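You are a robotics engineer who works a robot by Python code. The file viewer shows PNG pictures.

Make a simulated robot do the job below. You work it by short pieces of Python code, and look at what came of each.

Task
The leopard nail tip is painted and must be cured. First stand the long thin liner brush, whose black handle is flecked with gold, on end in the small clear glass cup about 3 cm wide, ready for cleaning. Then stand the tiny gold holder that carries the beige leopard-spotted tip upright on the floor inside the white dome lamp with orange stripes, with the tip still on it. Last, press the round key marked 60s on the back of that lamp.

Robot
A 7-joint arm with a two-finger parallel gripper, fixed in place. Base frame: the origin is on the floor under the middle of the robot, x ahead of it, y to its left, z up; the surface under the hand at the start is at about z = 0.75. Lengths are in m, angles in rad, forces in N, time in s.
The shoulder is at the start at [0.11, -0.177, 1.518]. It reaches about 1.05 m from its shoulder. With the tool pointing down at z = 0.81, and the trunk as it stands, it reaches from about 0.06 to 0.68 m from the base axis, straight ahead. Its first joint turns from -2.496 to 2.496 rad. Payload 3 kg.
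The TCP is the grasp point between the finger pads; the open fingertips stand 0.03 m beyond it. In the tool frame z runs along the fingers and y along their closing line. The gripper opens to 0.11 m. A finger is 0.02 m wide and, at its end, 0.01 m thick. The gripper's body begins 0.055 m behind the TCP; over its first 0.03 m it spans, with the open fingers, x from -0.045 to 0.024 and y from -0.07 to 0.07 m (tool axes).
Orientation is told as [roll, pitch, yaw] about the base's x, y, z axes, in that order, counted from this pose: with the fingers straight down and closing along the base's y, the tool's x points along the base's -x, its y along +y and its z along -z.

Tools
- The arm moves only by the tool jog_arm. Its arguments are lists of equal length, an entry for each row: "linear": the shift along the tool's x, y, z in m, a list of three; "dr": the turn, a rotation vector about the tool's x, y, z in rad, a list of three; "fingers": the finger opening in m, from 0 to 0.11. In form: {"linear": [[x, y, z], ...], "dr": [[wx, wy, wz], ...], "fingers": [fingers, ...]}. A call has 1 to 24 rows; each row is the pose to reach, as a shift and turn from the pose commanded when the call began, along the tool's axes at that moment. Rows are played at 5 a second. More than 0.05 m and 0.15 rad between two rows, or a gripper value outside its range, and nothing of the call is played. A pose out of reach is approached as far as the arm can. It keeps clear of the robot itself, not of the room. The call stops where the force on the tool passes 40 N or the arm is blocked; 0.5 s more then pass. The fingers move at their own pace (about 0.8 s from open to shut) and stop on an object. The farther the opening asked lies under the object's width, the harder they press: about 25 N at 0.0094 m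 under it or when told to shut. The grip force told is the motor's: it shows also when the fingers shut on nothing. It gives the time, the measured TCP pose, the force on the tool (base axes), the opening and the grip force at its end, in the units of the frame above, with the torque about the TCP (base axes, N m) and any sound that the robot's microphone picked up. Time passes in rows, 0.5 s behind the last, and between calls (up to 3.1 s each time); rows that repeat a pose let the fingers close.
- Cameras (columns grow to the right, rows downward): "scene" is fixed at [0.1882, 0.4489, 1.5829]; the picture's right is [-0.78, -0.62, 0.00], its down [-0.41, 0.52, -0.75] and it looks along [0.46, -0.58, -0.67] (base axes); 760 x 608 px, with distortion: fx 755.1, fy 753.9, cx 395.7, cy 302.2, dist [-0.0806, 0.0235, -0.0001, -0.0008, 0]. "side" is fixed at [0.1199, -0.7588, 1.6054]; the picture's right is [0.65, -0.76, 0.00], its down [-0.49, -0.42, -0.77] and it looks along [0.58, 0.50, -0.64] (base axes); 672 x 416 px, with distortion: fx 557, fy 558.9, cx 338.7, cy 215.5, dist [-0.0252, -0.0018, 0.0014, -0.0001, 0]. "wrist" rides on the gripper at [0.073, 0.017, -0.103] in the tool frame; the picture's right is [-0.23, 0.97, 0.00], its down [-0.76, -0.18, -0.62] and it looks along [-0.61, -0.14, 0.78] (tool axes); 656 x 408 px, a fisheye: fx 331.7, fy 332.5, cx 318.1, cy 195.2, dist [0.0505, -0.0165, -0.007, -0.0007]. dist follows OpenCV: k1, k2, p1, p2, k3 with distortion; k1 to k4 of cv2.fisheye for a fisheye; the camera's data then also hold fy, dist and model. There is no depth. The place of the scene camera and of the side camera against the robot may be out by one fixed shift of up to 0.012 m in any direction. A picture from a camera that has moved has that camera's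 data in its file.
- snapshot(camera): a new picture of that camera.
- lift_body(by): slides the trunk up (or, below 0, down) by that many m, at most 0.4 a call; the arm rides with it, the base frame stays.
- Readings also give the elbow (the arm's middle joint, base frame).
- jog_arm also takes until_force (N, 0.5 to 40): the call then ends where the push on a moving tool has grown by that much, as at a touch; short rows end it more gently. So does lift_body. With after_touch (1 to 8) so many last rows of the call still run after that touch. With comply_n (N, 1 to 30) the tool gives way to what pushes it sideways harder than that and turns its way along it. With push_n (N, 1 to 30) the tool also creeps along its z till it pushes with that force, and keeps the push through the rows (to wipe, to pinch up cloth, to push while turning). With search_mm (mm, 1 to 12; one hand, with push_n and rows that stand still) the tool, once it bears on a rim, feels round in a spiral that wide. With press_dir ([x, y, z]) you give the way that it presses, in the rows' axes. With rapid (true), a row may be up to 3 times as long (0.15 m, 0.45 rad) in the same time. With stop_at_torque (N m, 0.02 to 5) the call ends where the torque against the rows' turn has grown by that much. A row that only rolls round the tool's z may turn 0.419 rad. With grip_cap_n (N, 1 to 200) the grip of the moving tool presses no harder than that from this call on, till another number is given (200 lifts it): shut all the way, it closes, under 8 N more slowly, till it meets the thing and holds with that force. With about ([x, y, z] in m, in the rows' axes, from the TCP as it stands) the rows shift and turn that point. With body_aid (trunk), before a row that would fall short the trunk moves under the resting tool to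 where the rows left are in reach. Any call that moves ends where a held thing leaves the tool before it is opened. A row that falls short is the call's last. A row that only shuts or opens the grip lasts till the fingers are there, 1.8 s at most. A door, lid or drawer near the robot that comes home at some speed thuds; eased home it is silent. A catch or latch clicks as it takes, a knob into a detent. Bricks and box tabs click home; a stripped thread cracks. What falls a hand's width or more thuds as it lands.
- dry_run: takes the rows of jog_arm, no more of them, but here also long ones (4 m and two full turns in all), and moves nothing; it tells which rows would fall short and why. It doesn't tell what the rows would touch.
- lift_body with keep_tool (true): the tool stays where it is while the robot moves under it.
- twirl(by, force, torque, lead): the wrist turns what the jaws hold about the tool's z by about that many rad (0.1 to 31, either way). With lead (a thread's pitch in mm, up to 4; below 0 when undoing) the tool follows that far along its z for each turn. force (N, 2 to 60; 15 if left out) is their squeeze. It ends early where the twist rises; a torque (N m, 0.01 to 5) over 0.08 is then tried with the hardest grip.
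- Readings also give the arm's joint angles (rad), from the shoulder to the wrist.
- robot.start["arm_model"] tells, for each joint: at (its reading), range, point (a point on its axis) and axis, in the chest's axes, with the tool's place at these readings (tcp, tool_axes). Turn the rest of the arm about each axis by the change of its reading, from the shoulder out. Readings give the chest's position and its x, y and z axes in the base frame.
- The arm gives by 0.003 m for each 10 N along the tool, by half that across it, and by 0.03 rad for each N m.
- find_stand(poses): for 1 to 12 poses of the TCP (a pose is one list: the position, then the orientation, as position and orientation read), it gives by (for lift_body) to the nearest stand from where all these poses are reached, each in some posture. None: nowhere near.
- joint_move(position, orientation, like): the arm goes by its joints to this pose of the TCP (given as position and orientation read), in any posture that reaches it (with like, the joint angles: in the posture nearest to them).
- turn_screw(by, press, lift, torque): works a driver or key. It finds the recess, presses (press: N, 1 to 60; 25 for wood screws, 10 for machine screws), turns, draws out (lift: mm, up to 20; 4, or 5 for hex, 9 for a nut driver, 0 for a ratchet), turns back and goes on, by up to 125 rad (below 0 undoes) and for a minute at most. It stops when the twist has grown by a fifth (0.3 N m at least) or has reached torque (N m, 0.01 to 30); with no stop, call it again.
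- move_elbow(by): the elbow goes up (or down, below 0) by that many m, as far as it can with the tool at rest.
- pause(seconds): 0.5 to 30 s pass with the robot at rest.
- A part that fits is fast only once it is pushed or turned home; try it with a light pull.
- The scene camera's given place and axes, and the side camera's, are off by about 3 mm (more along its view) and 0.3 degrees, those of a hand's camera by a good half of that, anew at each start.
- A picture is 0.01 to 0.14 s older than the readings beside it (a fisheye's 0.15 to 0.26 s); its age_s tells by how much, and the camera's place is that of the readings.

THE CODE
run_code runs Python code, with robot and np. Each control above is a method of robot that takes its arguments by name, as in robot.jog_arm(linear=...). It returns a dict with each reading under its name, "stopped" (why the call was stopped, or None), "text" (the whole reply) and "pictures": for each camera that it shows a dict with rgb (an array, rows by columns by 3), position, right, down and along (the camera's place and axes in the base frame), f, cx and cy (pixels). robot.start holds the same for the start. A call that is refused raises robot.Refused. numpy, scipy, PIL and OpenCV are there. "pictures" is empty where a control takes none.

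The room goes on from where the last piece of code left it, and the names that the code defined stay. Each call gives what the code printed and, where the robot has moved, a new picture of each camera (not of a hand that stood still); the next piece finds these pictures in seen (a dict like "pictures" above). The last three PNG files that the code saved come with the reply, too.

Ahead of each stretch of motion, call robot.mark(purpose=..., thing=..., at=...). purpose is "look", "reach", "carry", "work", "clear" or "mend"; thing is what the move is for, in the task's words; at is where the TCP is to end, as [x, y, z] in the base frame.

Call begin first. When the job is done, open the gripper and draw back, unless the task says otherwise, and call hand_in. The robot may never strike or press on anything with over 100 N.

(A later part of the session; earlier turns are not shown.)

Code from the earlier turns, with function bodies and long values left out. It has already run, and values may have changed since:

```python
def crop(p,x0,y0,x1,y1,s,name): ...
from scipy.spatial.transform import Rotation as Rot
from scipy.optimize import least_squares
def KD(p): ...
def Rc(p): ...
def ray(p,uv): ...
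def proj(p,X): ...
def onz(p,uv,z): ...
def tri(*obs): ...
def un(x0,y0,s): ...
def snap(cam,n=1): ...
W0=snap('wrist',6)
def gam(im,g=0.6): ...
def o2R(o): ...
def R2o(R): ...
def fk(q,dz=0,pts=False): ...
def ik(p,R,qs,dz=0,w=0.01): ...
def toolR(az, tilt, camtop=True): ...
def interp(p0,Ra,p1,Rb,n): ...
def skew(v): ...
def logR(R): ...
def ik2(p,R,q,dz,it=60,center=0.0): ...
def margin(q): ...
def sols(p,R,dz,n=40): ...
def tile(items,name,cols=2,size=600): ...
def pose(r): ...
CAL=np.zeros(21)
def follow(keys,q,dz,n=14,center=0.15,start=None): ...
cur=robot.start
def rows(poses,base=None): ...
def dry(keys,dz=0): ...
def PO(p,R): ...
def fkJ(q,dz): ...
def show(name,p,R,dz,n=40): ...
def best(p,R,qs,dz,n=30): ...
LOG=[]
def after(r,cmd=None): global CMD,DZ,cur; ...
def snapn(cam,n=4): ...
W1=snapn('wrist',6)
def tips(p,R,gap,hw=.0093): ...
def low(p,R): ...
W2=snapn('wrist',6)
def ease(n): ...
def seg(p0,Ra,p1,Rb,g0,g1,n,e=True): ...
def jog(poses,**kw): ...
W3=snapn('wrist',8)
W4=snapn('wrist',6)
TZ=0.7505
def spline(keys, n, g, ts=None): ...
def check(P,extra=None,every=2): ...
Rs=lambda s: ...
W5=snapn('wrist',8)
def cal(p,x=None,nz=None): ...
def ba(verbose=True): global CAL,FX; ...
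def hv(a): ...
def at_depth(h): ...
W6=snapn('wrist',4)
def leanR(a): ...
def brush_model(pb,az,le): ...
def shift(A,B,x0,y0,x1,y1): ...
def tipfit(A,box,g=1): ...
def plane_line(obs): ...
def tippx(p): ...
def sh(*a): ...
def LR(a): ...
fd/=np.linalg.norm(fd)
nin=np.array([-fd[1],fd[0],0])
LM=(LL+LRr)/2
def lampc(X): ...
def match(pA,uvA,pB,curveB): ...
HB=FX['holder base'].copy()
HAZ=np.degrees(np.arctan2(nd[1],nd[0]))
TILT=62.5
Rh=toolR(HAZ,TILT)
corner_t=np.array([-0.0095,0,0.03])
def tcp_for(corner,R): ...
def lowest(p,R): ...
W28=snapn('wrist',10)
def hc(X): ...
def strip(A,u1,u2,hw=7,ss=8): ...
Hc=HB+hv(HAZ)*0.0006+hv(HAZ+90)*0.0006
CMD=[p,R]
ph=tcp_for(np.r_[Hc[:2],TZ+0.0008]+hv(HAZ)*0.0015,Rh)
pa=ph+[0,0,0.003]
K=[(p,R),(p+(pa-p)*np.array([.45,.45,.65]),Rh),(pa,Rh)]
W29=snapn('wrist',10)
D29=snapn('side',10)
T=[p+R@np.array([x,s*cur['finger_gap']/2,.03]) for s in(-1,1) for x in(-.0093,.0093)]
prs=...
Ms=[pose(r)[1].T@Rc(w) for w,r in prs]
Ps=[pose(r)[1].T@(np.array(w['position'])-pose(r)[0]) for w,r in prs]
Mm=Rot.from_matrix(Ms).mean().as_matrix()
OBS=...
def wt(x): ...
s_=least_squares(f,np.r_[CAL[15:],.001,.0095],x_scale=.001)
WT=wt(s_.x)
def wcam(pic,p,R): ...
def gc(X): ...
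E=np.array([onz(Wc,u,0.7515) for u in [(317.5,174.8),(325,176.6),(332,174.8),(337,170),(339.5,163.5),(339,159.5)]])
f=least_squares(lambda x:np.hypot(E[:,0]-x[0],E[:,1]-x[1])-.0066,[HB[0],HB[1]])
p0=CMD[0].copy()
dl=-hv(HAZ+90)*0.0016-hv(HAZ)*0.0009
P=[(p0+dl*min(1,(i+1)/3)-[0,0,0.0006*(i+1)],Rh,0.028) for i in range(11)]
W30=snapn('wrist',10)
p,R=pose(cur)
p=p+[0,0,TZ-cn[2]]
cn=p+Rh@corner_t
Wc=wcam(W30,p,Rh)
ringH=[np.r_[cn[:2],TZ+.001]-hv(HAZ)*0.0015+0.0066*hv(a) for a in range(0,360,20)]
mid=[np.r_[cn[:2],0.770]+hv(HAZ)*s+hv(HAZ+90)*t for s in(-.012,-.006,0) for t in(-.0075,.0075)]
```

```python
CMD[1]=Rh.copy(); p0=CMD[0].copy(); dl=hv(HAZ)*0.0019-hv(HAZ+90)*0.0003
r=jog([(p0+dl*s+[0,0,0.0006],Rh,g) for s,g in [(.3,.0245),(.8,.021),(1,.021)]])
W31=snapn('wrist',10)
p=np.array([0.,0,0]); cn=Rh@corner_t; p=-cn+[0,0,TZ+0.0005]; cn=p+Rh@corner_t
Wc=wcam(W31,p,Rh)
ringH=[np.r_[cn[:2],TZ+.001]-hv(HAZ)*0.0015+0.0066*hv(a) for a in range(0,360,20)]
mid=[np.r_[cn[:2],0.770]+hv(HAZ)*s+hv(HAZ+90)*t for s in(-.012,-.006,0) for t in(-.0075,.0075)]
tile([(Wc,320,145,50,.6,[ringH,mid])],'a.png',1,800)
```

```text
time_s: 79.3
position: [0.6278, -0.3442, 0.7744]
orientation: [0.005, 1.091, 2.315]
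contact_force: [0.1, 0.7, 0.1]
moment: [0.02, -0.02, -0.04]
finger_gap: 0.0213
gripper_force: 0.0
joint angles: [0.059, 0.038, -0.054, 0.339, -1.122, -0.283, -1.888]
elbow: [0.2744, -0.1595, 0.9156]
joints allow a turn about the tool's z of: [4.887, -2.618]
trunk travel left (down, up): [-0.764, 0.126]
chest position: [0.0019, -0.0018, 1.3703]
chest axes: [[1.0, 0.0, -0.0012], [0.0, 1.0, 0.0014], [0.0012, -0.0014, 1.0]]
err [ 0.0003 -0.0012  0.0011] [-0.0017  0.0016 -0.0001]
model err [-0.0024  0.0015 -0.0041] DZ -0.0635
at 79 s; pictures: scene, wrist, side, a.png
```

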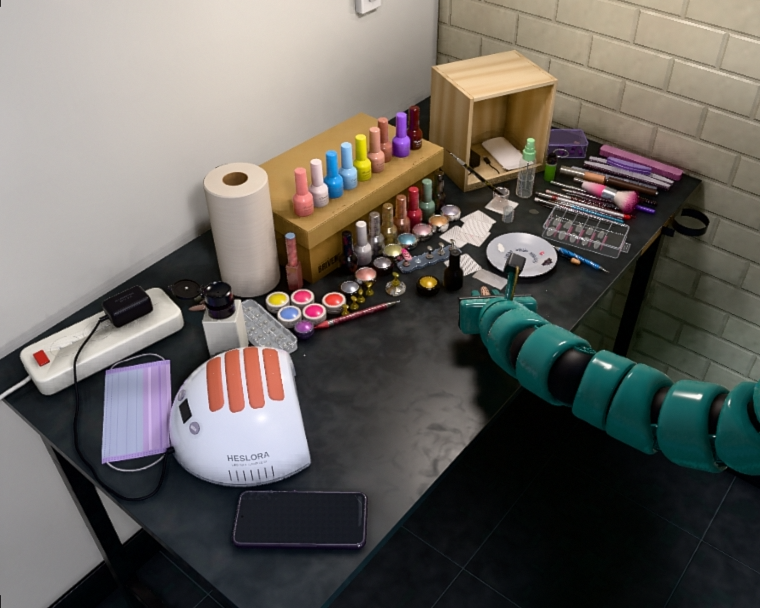

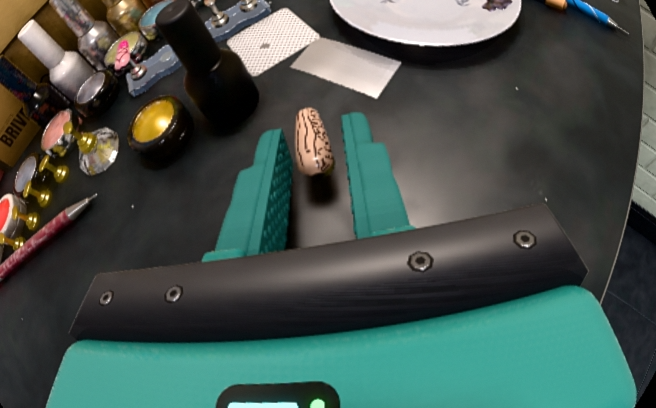

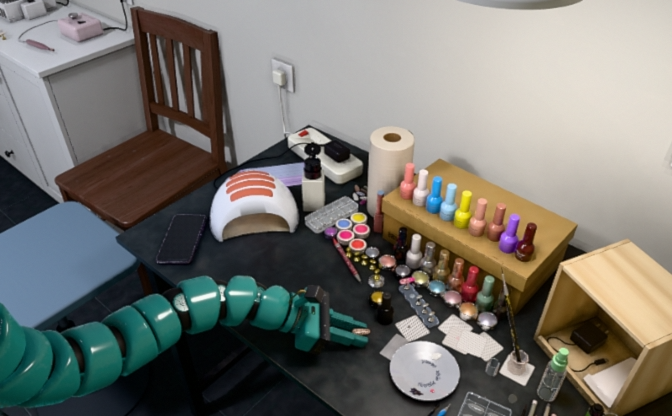

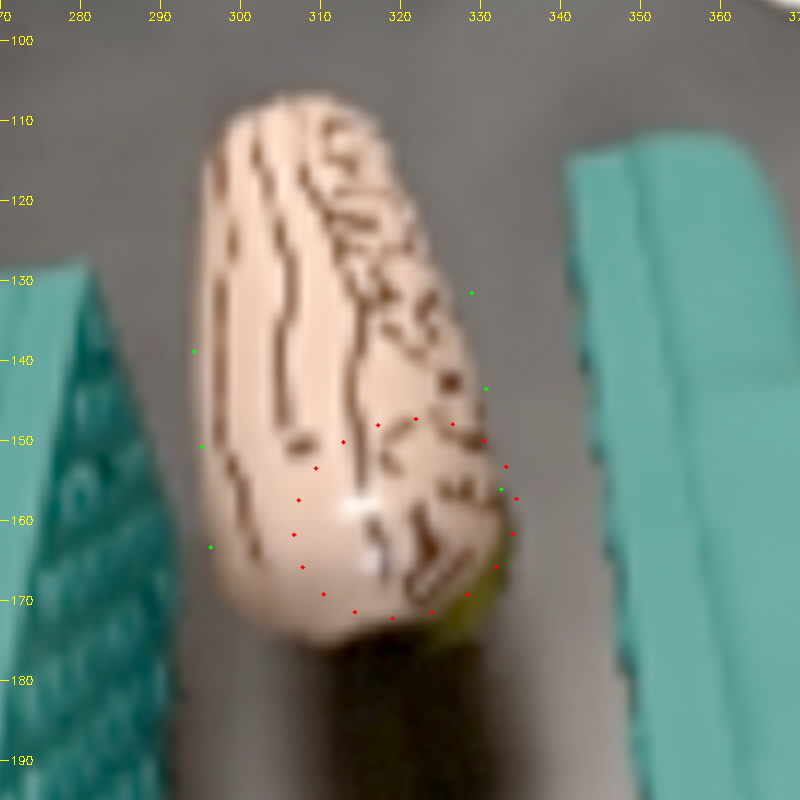

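```python
rr=robot.pause(seconds=0.5); print(rr['position'],rr['finger_gap'],rr['time_s'])
W32=snapn('wrist',10); D32=snapn('side',10)
Wc=wcam(W32,p,Rh)
print(sh(W30,W32,340,20,420,100),sh(W31,W32,340,20,420,100))
tile([(Wc,320,145,50,.5,[ringH,mid]),(cal(D32),357,334,18,.6,[[HB+0.0066*hv(a) for a in range(0,360,30)]])],'a.png',2,750)
```

```text
[0.6277, -0.3443, 0.7744] 0.0213 79.8
[0.2312 5.7039] [ 0.0417 -0.1072]
at 80 s; pictures: scene, wrist, side, a.png
```

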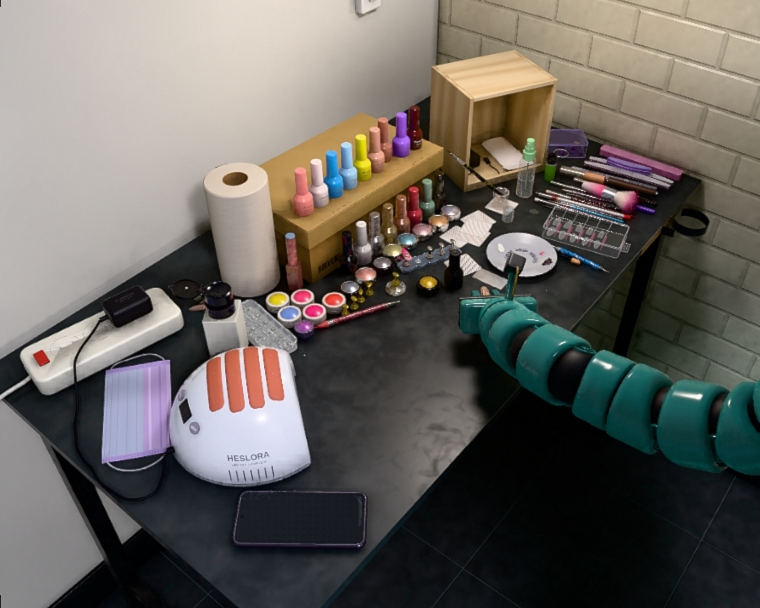

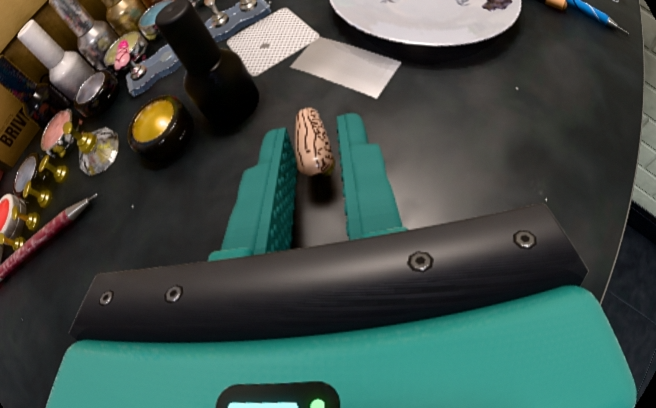

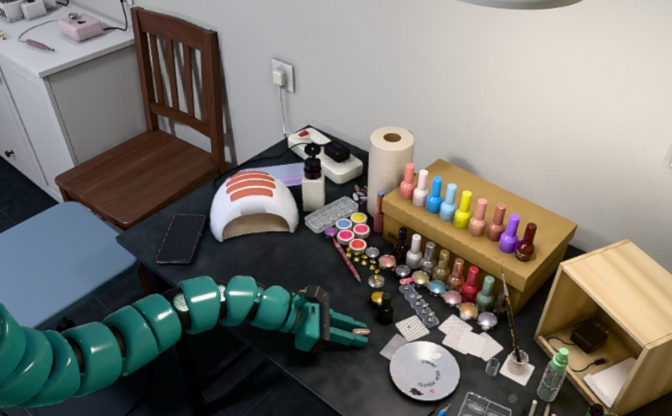

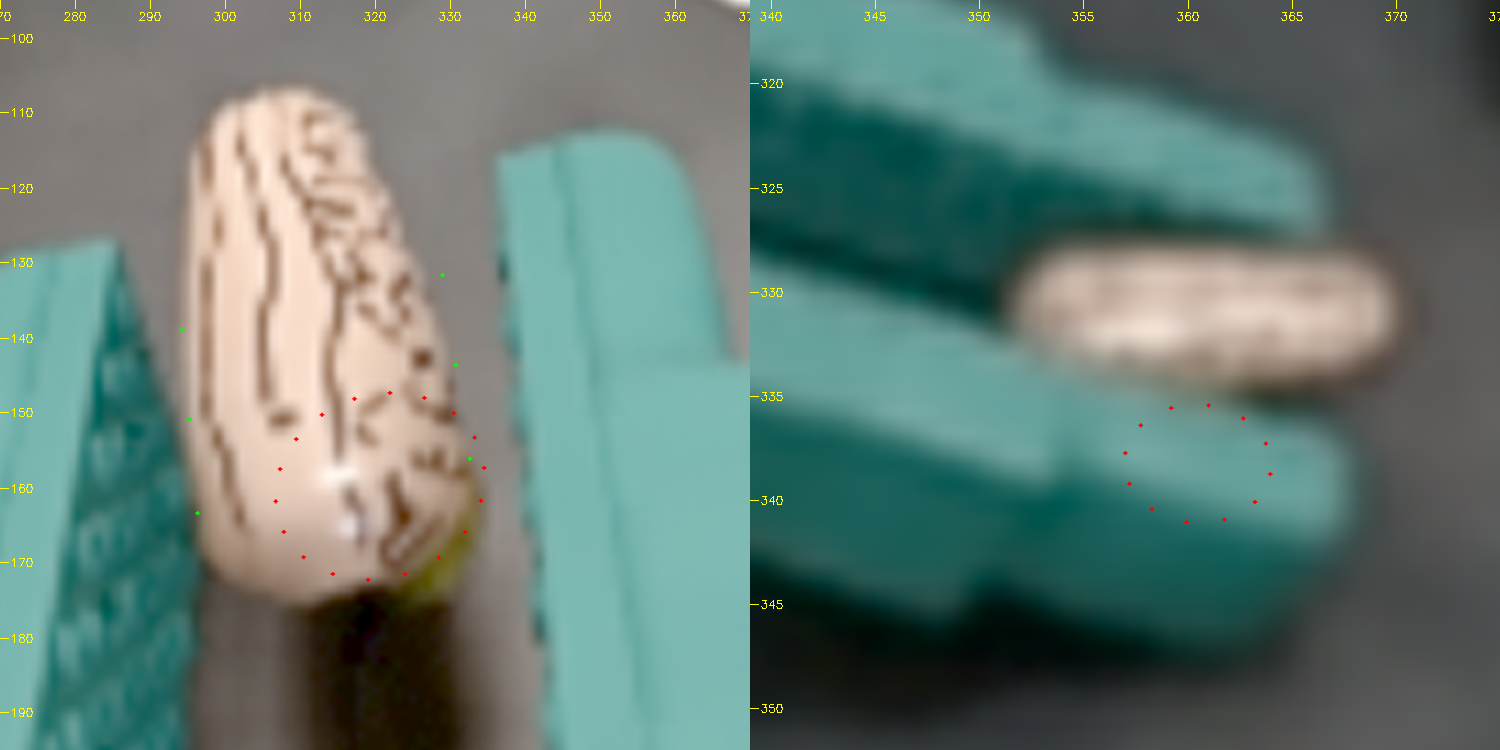

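```python
p1=CMD[0]-hv(HAZ)*0.0012-[0,0,0.0005]
r=jog([(p1,Rh,0.018),(p1,Rh,0.018),(p1,Rh,0.018),(p1,Rh,0.0)],grip_cap_n=6)
W33=snapn('wrist',10); D33=snapn('side',10)
Wc=wcam(W33,p,Rh)
tile([(Wc,320,145,50,.5,[ringH,mid]),(cal(D33),357,334,18,.6,[[HB+0.0066*hv(a) for a in range(0,360,30)]])],'a.png',2,750)
```

```text
time_s: 80.8
position: [0.627, -0.3425, 0.7741]
orientation: [0.008, 1.087, 2.316]
contact_force: [-0.4, -0.8, -0.8]
mean force: [0.18, -0.03, 0.03]
moment: [-0.05, 0.03, 0.02]
finger_gap: 0.0137
gripper_force: 4.2
joint angles: [0.058, 0.037, -0.056, 0.34, -1.119, -0.283, -1.895]
elbow: [0.2727, -0.1595, 0.9212]
joints allow a turn about the tool's z of: [4.887, -2.618]
trunk travel left (down, up): [-0.764, 0.126]
chest position: [0.0019, -0.0017, 1.3703]
chest axes: [[1.0, 0.0, -0.0011], [0.0, 1.0, 0.0014], [0.0011, -0.0014, 1.0]]
err [ 0.0003 -0.0004  0.0013] [ 0.0003  0.0053 -0.0017]
model err [-0.0023  0.0022 -0.0047] DZ -0.0635
at 81 s; pictures: scene, wrist, side, a.png
```

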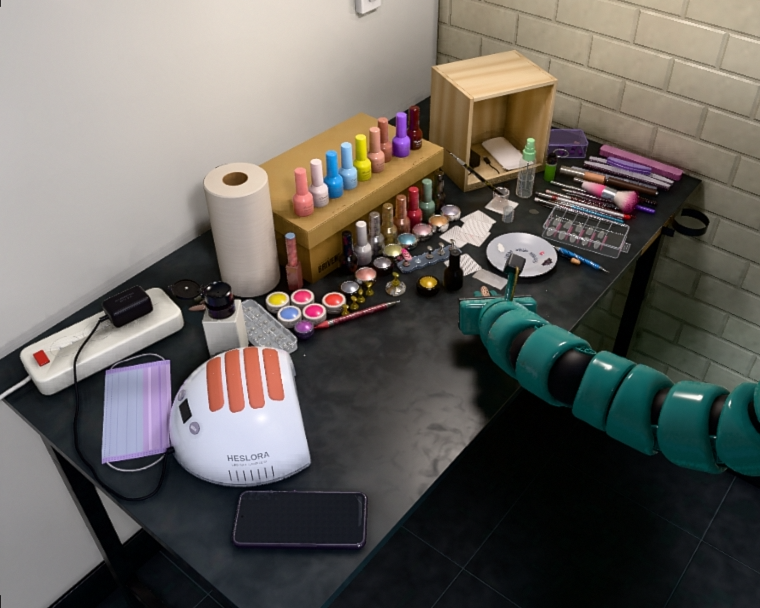

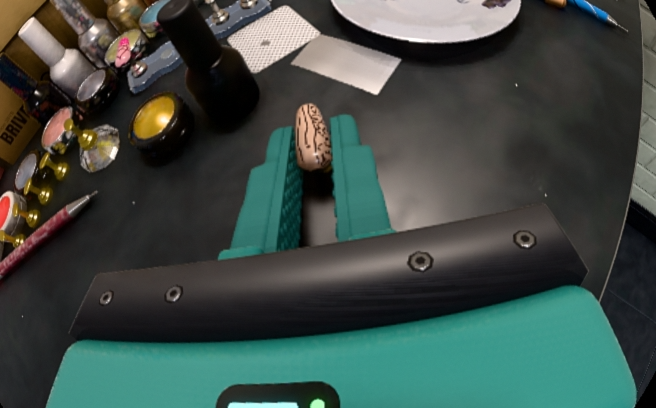

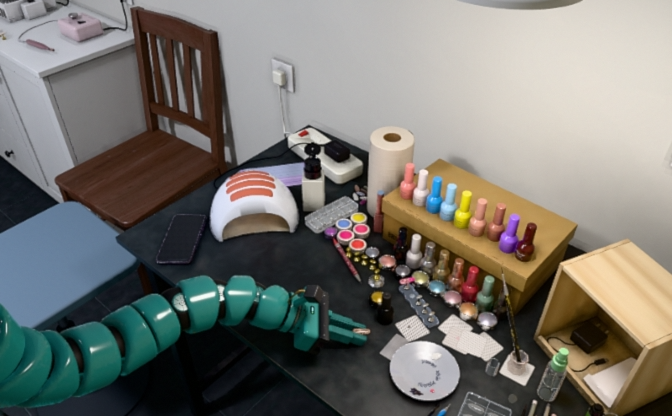

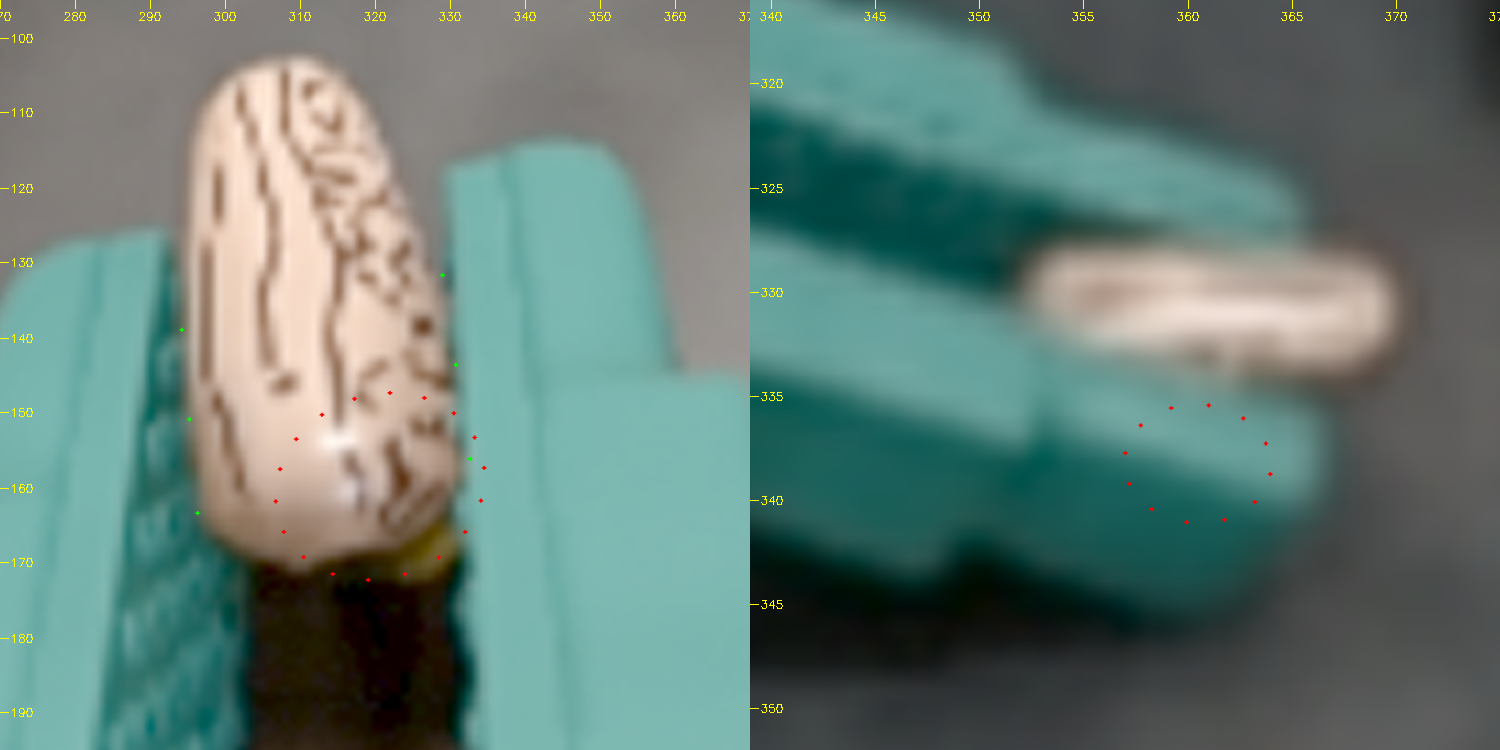

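```python
r=jog([(p1,Rh,0.0)]*2)
W34=snapn('wrist',10)
tile([(wcam(W33,p,Rh),320,145,50,.5),(wcam(W34,p,Rh),320,145,50,.5)],'a.png',2,750)
```

```text
time_s: 81.3
position: [0.627, -0.3426, 0.7741]
orientation: [0.008, 1.087, 2.315]
contact_force: [-0.6, 0.0, -0.2]
mean force: [-0.18, 0.13, 0.45]
moment: [0.01, 0.0, 0.0]
finger_gap: 0.0137
gripper_force: 3.3
joint angles: [0.058, 0.037, -0.056, 0.34, -1.119, -0.283, -1.894]
elbow: [0.2727, -0.1595, 0.9212]
joints allow a turn about the tool's z of: [4.887, -2.618]
trunk travel left (down, up): [-0.764, 0.126]
chest position: [0.0019, -0.0017, 1.3703]
chest axes: [[1.0, 0.0, -0.0011], [0.0, 1.0, 0.0014], [0.0011, -0.0014, 1.0]]
err [ 0.0003 -0.0005  0.0013] [ 0.0003  0.0053 -0.0027]
model err [-0.0023  0.0023 -0.0047] DZ -0.0635
at 81 s; pictures: scene, wrist, side, a.png
```

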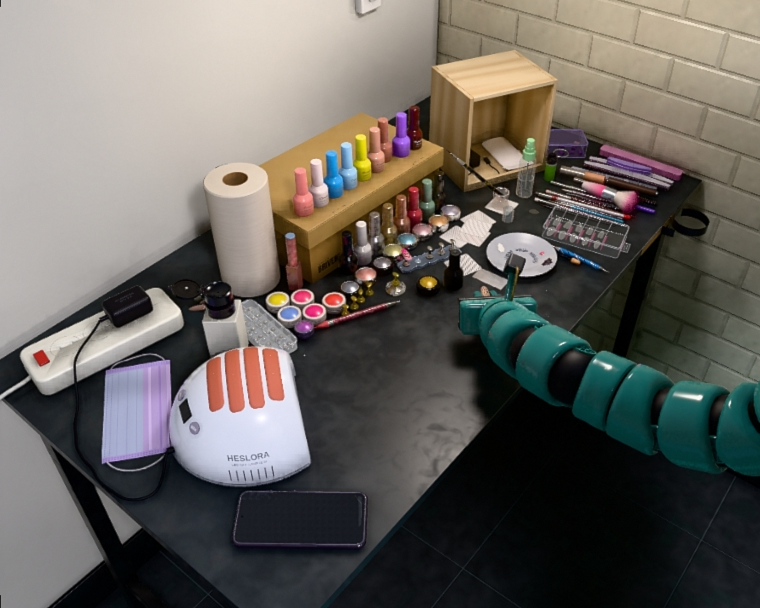

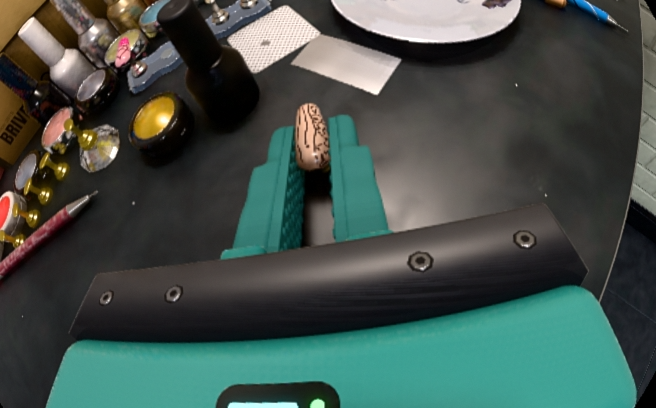

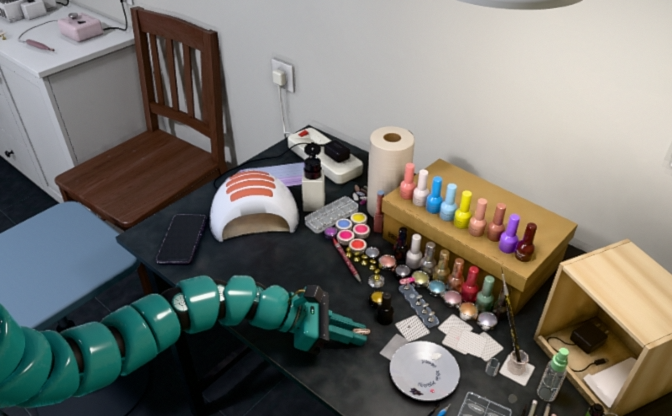

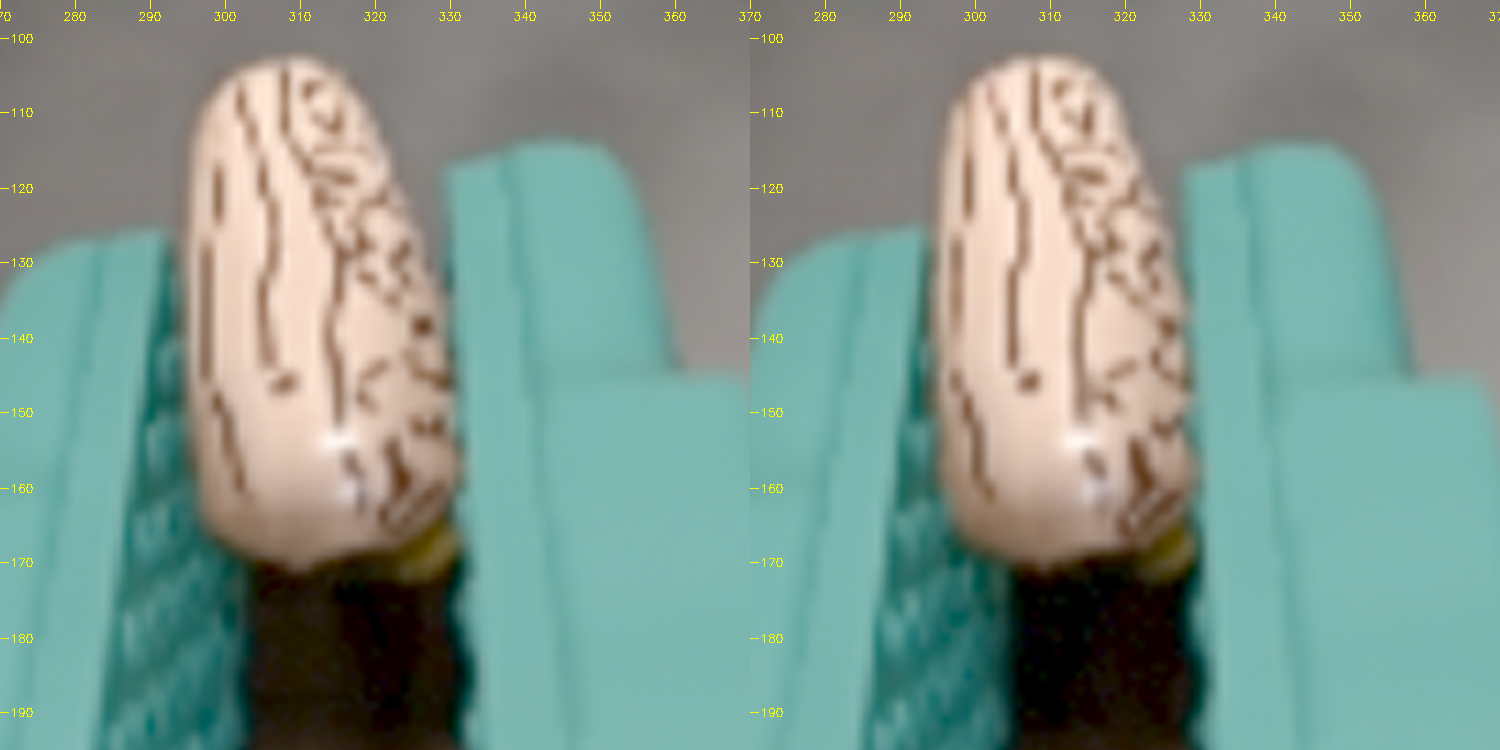

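```python
r=jog([(p1,Rh,0.0)]*2,grip_cap_n=11)
W35=snapn('wrist',10)
tile([(wcam(W34,p,Rh),320,145,50,.5),(wcam(W35,p,Rh),320,145,50,.5)],'a.png',2,750)
```

```text
time_s: 82.1
position: [0.6269, -0.3428, 0.7741]
orientation: [0.008, 1.086, 2.316]
contact_force: [0.0, 0.3, 1.3]
mean force: [0.0, 0.2, 0.14]
moment: [-0.03, -0.01, -0.04]
finger_gap: 0.0135
gripper_force: 9.6
joint angles: [0.059, 0.037, -0.056, 0.34, -1.117, -0.283, -1.897]
elbow: [0.2748, -0.1611, 0.9211]
joints allow a turn about the tool's z of: [4.887, -2.618]
trunk travel left (down, up): [-0.764, 0.126]
chest position: [0.0019, -0.0017, 1.3703]
chest axes: [[1.0, 0.0, -0.0011], [0.0, 1.0, 0.0014], [0.0011, -0.0014, 1.0]]
err [ 0.0002 -0.0007  0.0013] [ 0.001   0.006  -0.0017]
model err [-0.0023  0.0022 -0.005 ] DZ -0.0635
at 82 s; pictures: scene, wrist, side, a.png
```

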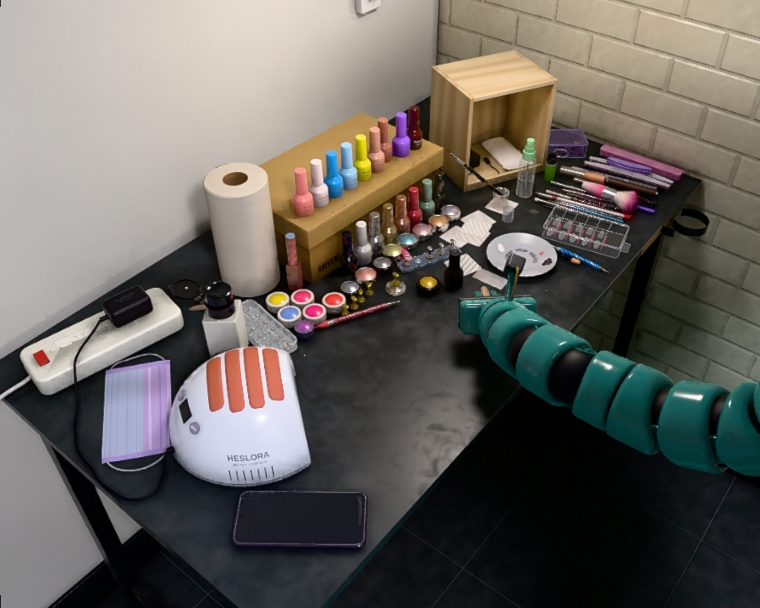

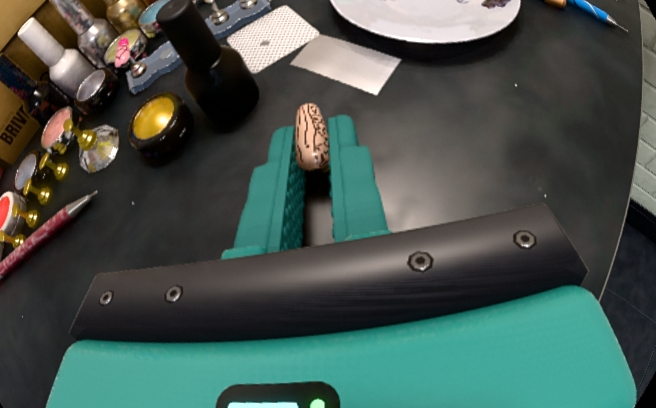

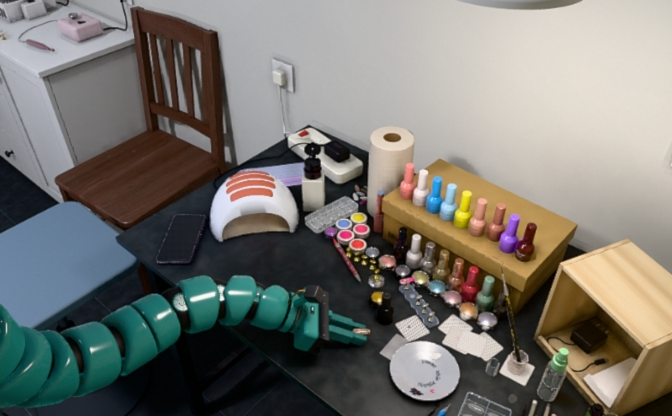

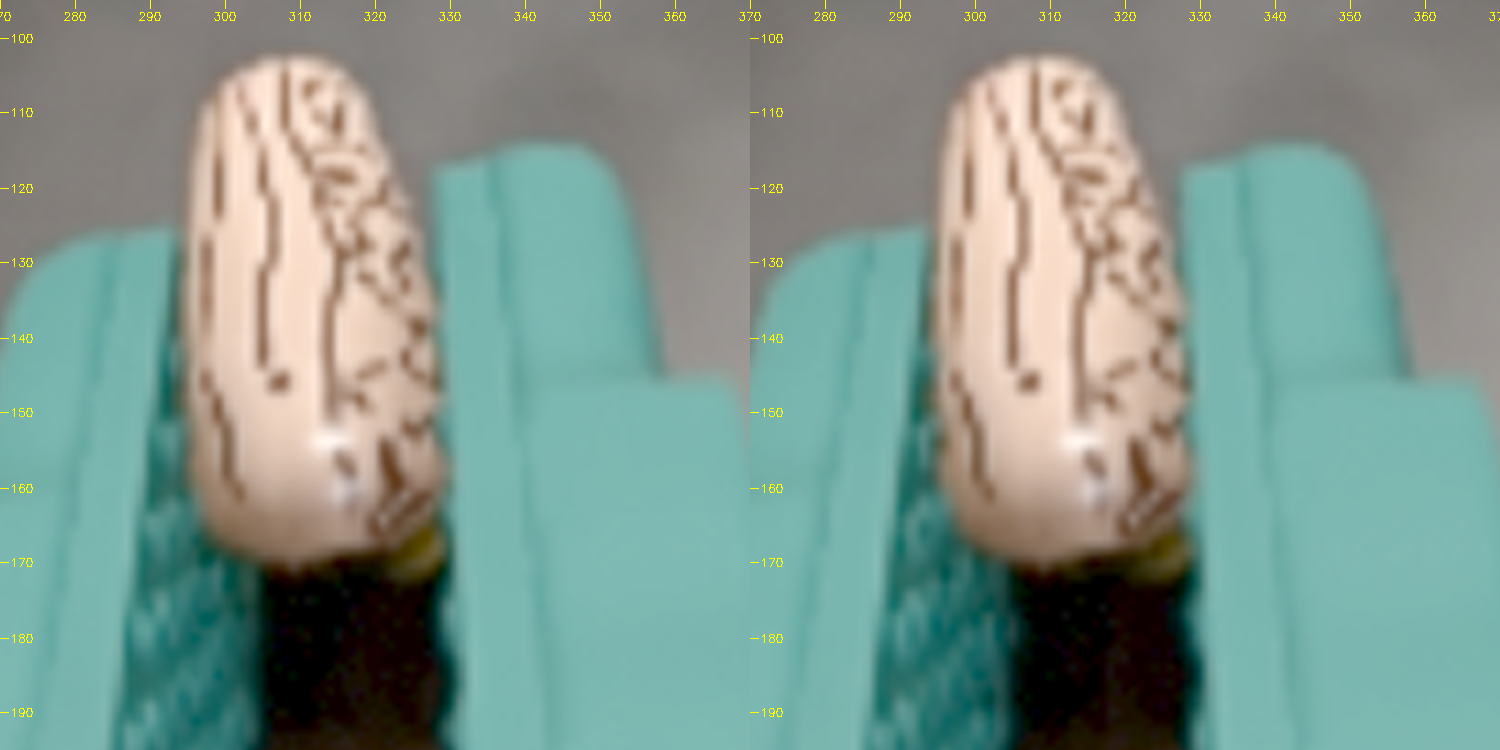

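```python
LAZ=np.degrees(np.arctan2(nin[1],nin[0])); Rlamp=toolR(LAZ,TILT)
goal=LM+nin*0.056+fd*0.0; goal[2]=TZ+0.003
pgoal=tcp_for(goal+nin*0.0015+[0,0,0.0006],Rlamp)
robot.mark(purpose='carry',thing='gold holder with the leopard tip',at=pgoal.tolist())
r=jog(seg(p1,Rh,p1+[0,0,0.004],Rh,0,0,3))
W36=snapn('wrist',10); D36=snapn('side',10)
tile([(wcam(W35,p,Rh),320,155,30,.45),(wcam(W36,p,Rh),320,155,30,.45),(cal(D33),357,334,18,.6),(cal(D36),357,334,18,.6)],'a.png',2,650)
```

```text
time_s: 82.8
position: [0.6267, -0.3431, 0.7764]
orientation: [0.008, 1.086, 2.316]
contact_force: [0.4, 0.0, 0.4]
moment: [-0.03, -0.01, -0.04]
finger_gap: 0.0135
gripper_force: 9.8
joint angles: [0.059, 0.037, -0.058, 0.346, -1.107, -0.286, -1.916]
elbow: [0.2733, -0.1598, 0.9185]
joints allow a turn about the tool's z of: [4.887, -2.094]
trunk travel left (down, up): [-0.764, 0.126]
chest position: [0.0019, -0.0017, 1.3703]
chest axes: [[1.0, 0.0, -0.0011], [0.0, 1.0, 0.0014], [0.0011, -0.0014, 1.0]]
err [ 0.     -0.001  -0.0004] [ 0.001   0.006  -0.0017]
model err [0.0004 0.0026 0.0001] DZ -0.0635
at 83 s; pictures: scene, wrist, side, a.png
```

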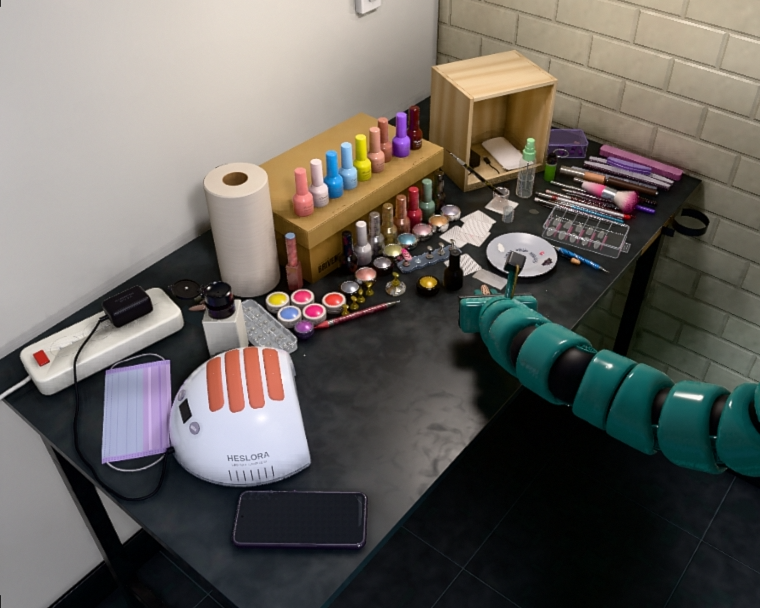

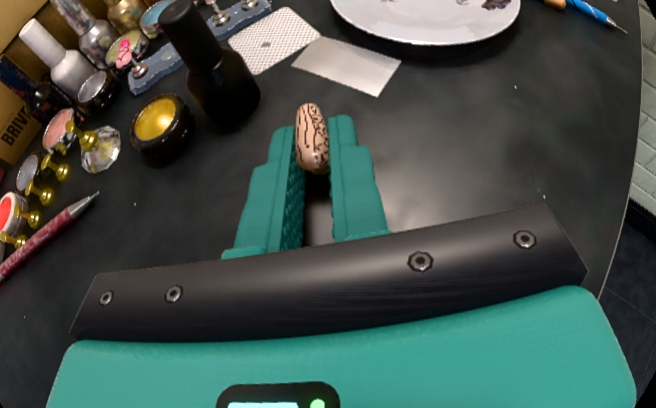

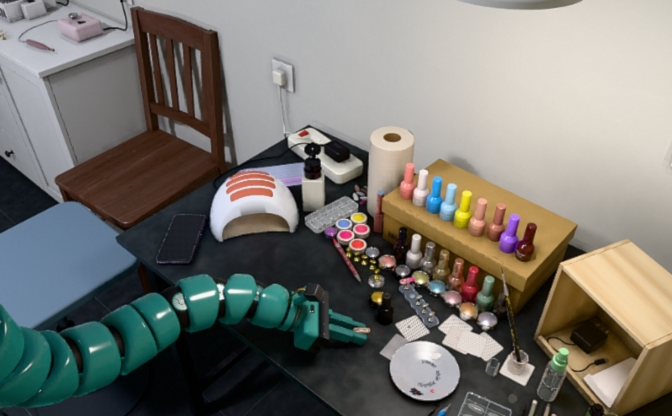

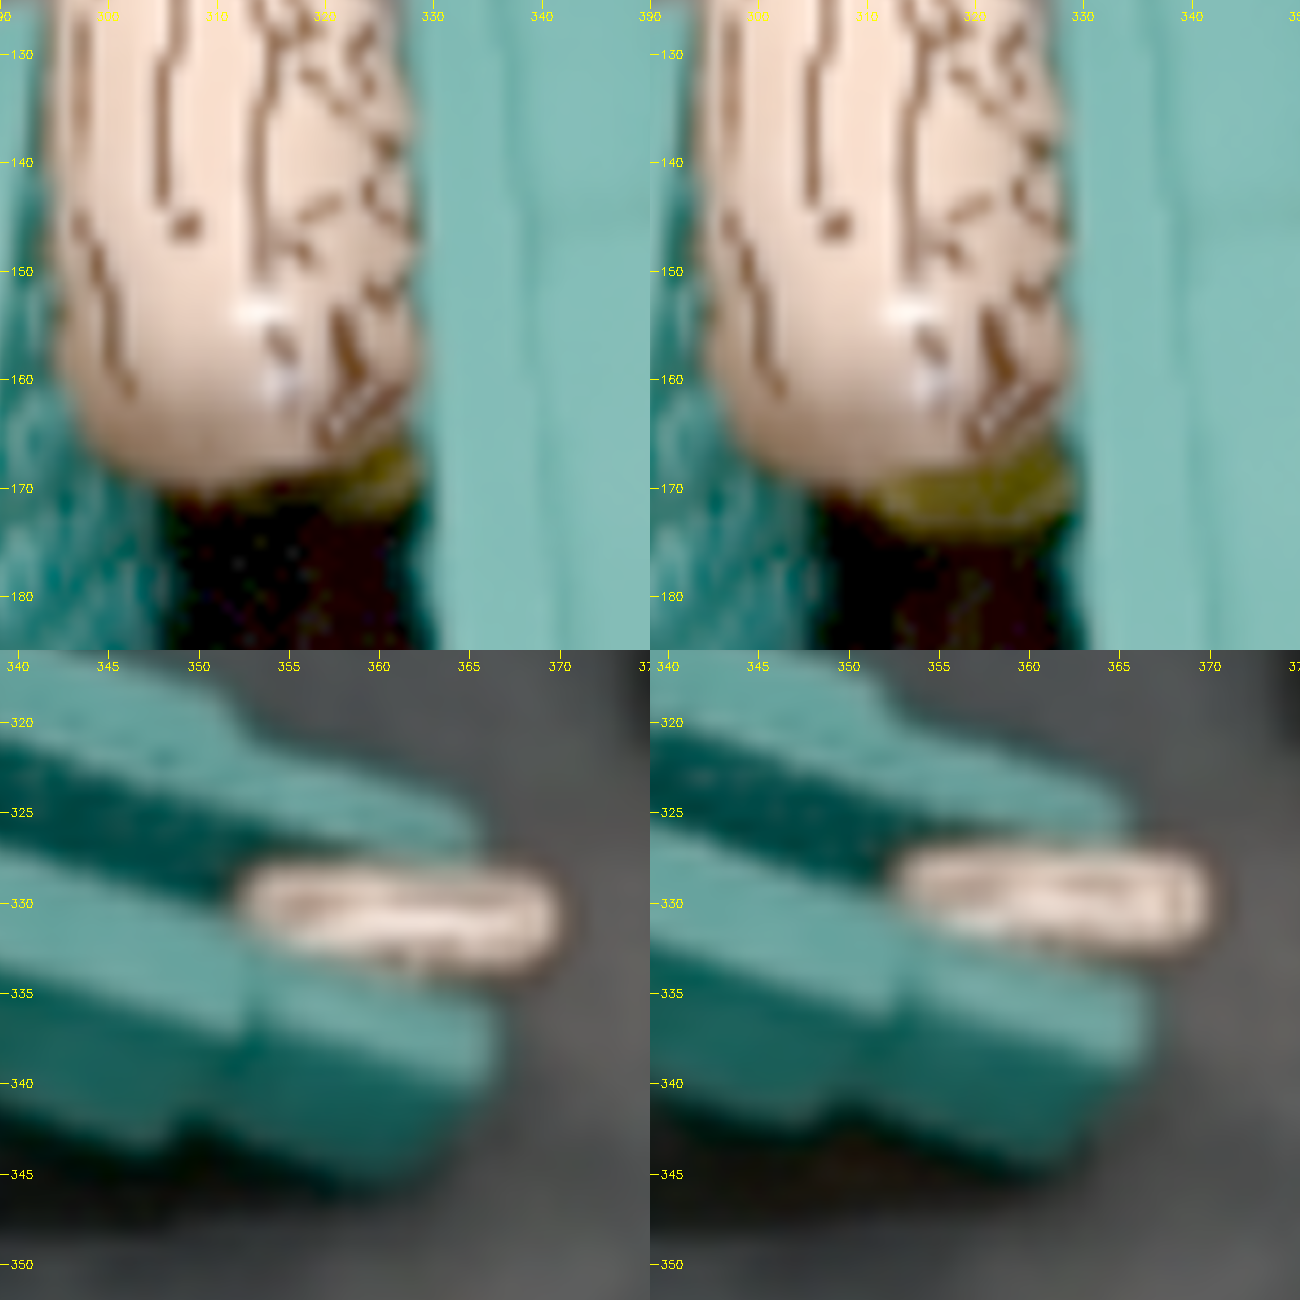

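```python
robot.mark(purpose='mend',thing='leopard tip on its gold holder',at=p1.tolist())
r=jog(seg(CMD[0],Rh,p1,Rh,0,0,4)+[(p1,Rh,0.0)])
W37=snapn('wrist',10)
print('scene shift vs before lift',sh(W35,W37,340,20,420,100),sh(W35,W37,130,90,210,170))
tile([(wcam(W35,p,Rh),320,155,30,.45),(wcam(W37,p,Rh),320,155,30,.45),(wcam(W37,p,Rh),70,175,55,.7),(cal(W3),100,262,25,.7)],'a.png',2,650)
Wc=cal(W3)
def onlat(pc,uv,lat):
    o,d=ray(pc,uv); n=hv(HAZ+90); X=o+d*((HB@n+lat-o@n)/(d@n)); return hc(X)
for w,uvs in [(W3,[(47,195),(56,194.5),(65,194),(75,194),(85,194.3),(90,196)]),(W2,[(90,123.2),(100,122.2),(110,121.3),(120,121),(127,121)]),(W1,[(115,52),(125,51),(135,50.3),(143,50)])]:
    print([onlat(cal(w),u,-0.0072)[[0,2]].round(4).tolist() for u in uvs])
print('top',[onlat(cal(W3),u,0.002)[[0,2]].round(4).tolist() for u in [(47,207.5),(60,209.5),(75,211.5),(88,211.5)]])
print('stem',[onlat(cal(W3),u,0.0)[[0,2]].round(4).tolist() for u in [(70.7,178),(77.5,178),(68.8,190),(75,190),(64,193.5),(75.5,193.7)]])
```

```text
time_s: 83.9
position: [0.627, -0.3427, 0.7742]
orientation: [0.008, 1.086, 2.316]
contact_force: [-0.4, 0.7, -0.4]
moment: [-0.01, 0.01, -0.01]
finger_gap: 0.0135
gripper_force: 9.5
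joint angles: [0.059, 0.037, -0.054, 0.34, -1.114, -0.283, -1.897]
elbow: [0.2757, -0.1613, 0.9166]
joints allow a turn about the tool's z of: [4.887, -2.618]
trunk travel left (down, up): [-0.764, 0.126]
chest position: [0.0019, -0.0018, 1.3703]
chest axes: [[1.0, 0.0, -0.0012], [0.0, 1.0, 0.0014], [0.0012, -0.0014, 1.0]]
err [ 0.0003 -0.0006  0.0014] [ 0.001   0.006  -0.0017]
model err [-0.0026  0.0007 -0.0051] DZ -0.0635
scene shift vs before lift [1.3906 0.2964] [1.0411 0.2061]
[[0.0099, 0.0213], [0.0046, 0.0209], [-0.0005, 0.0205], [-0.0062, 0.0204], [-0.0117, 0.0204], [-0.0146, 0.0213]]
[[0.0111, 0.0218], [0.0048, 0.0212], [-0.0015, 0.0205], [-0.0078, 0.0203], [-0.0121, 0.0202]]
[[0.0099, 0.022], [0.0027, 0.0211], [-0.0045, 0.0204], [-0.0102, 0.02]]
top [[0.0137, 0.0241], [0.0055, 0.025], [-0.0036, 0.0258], [-0.011, 0.0256]]
stem [[0.0019, 0.0081], [-0.0022, 0.008], [0.0015, 0.015], [-0.0022, 0.0149], [0.0039, 0.017], [-0.0029, 0.0169]]
at 84 s; pictures: scene, wrist, side, a.png
```

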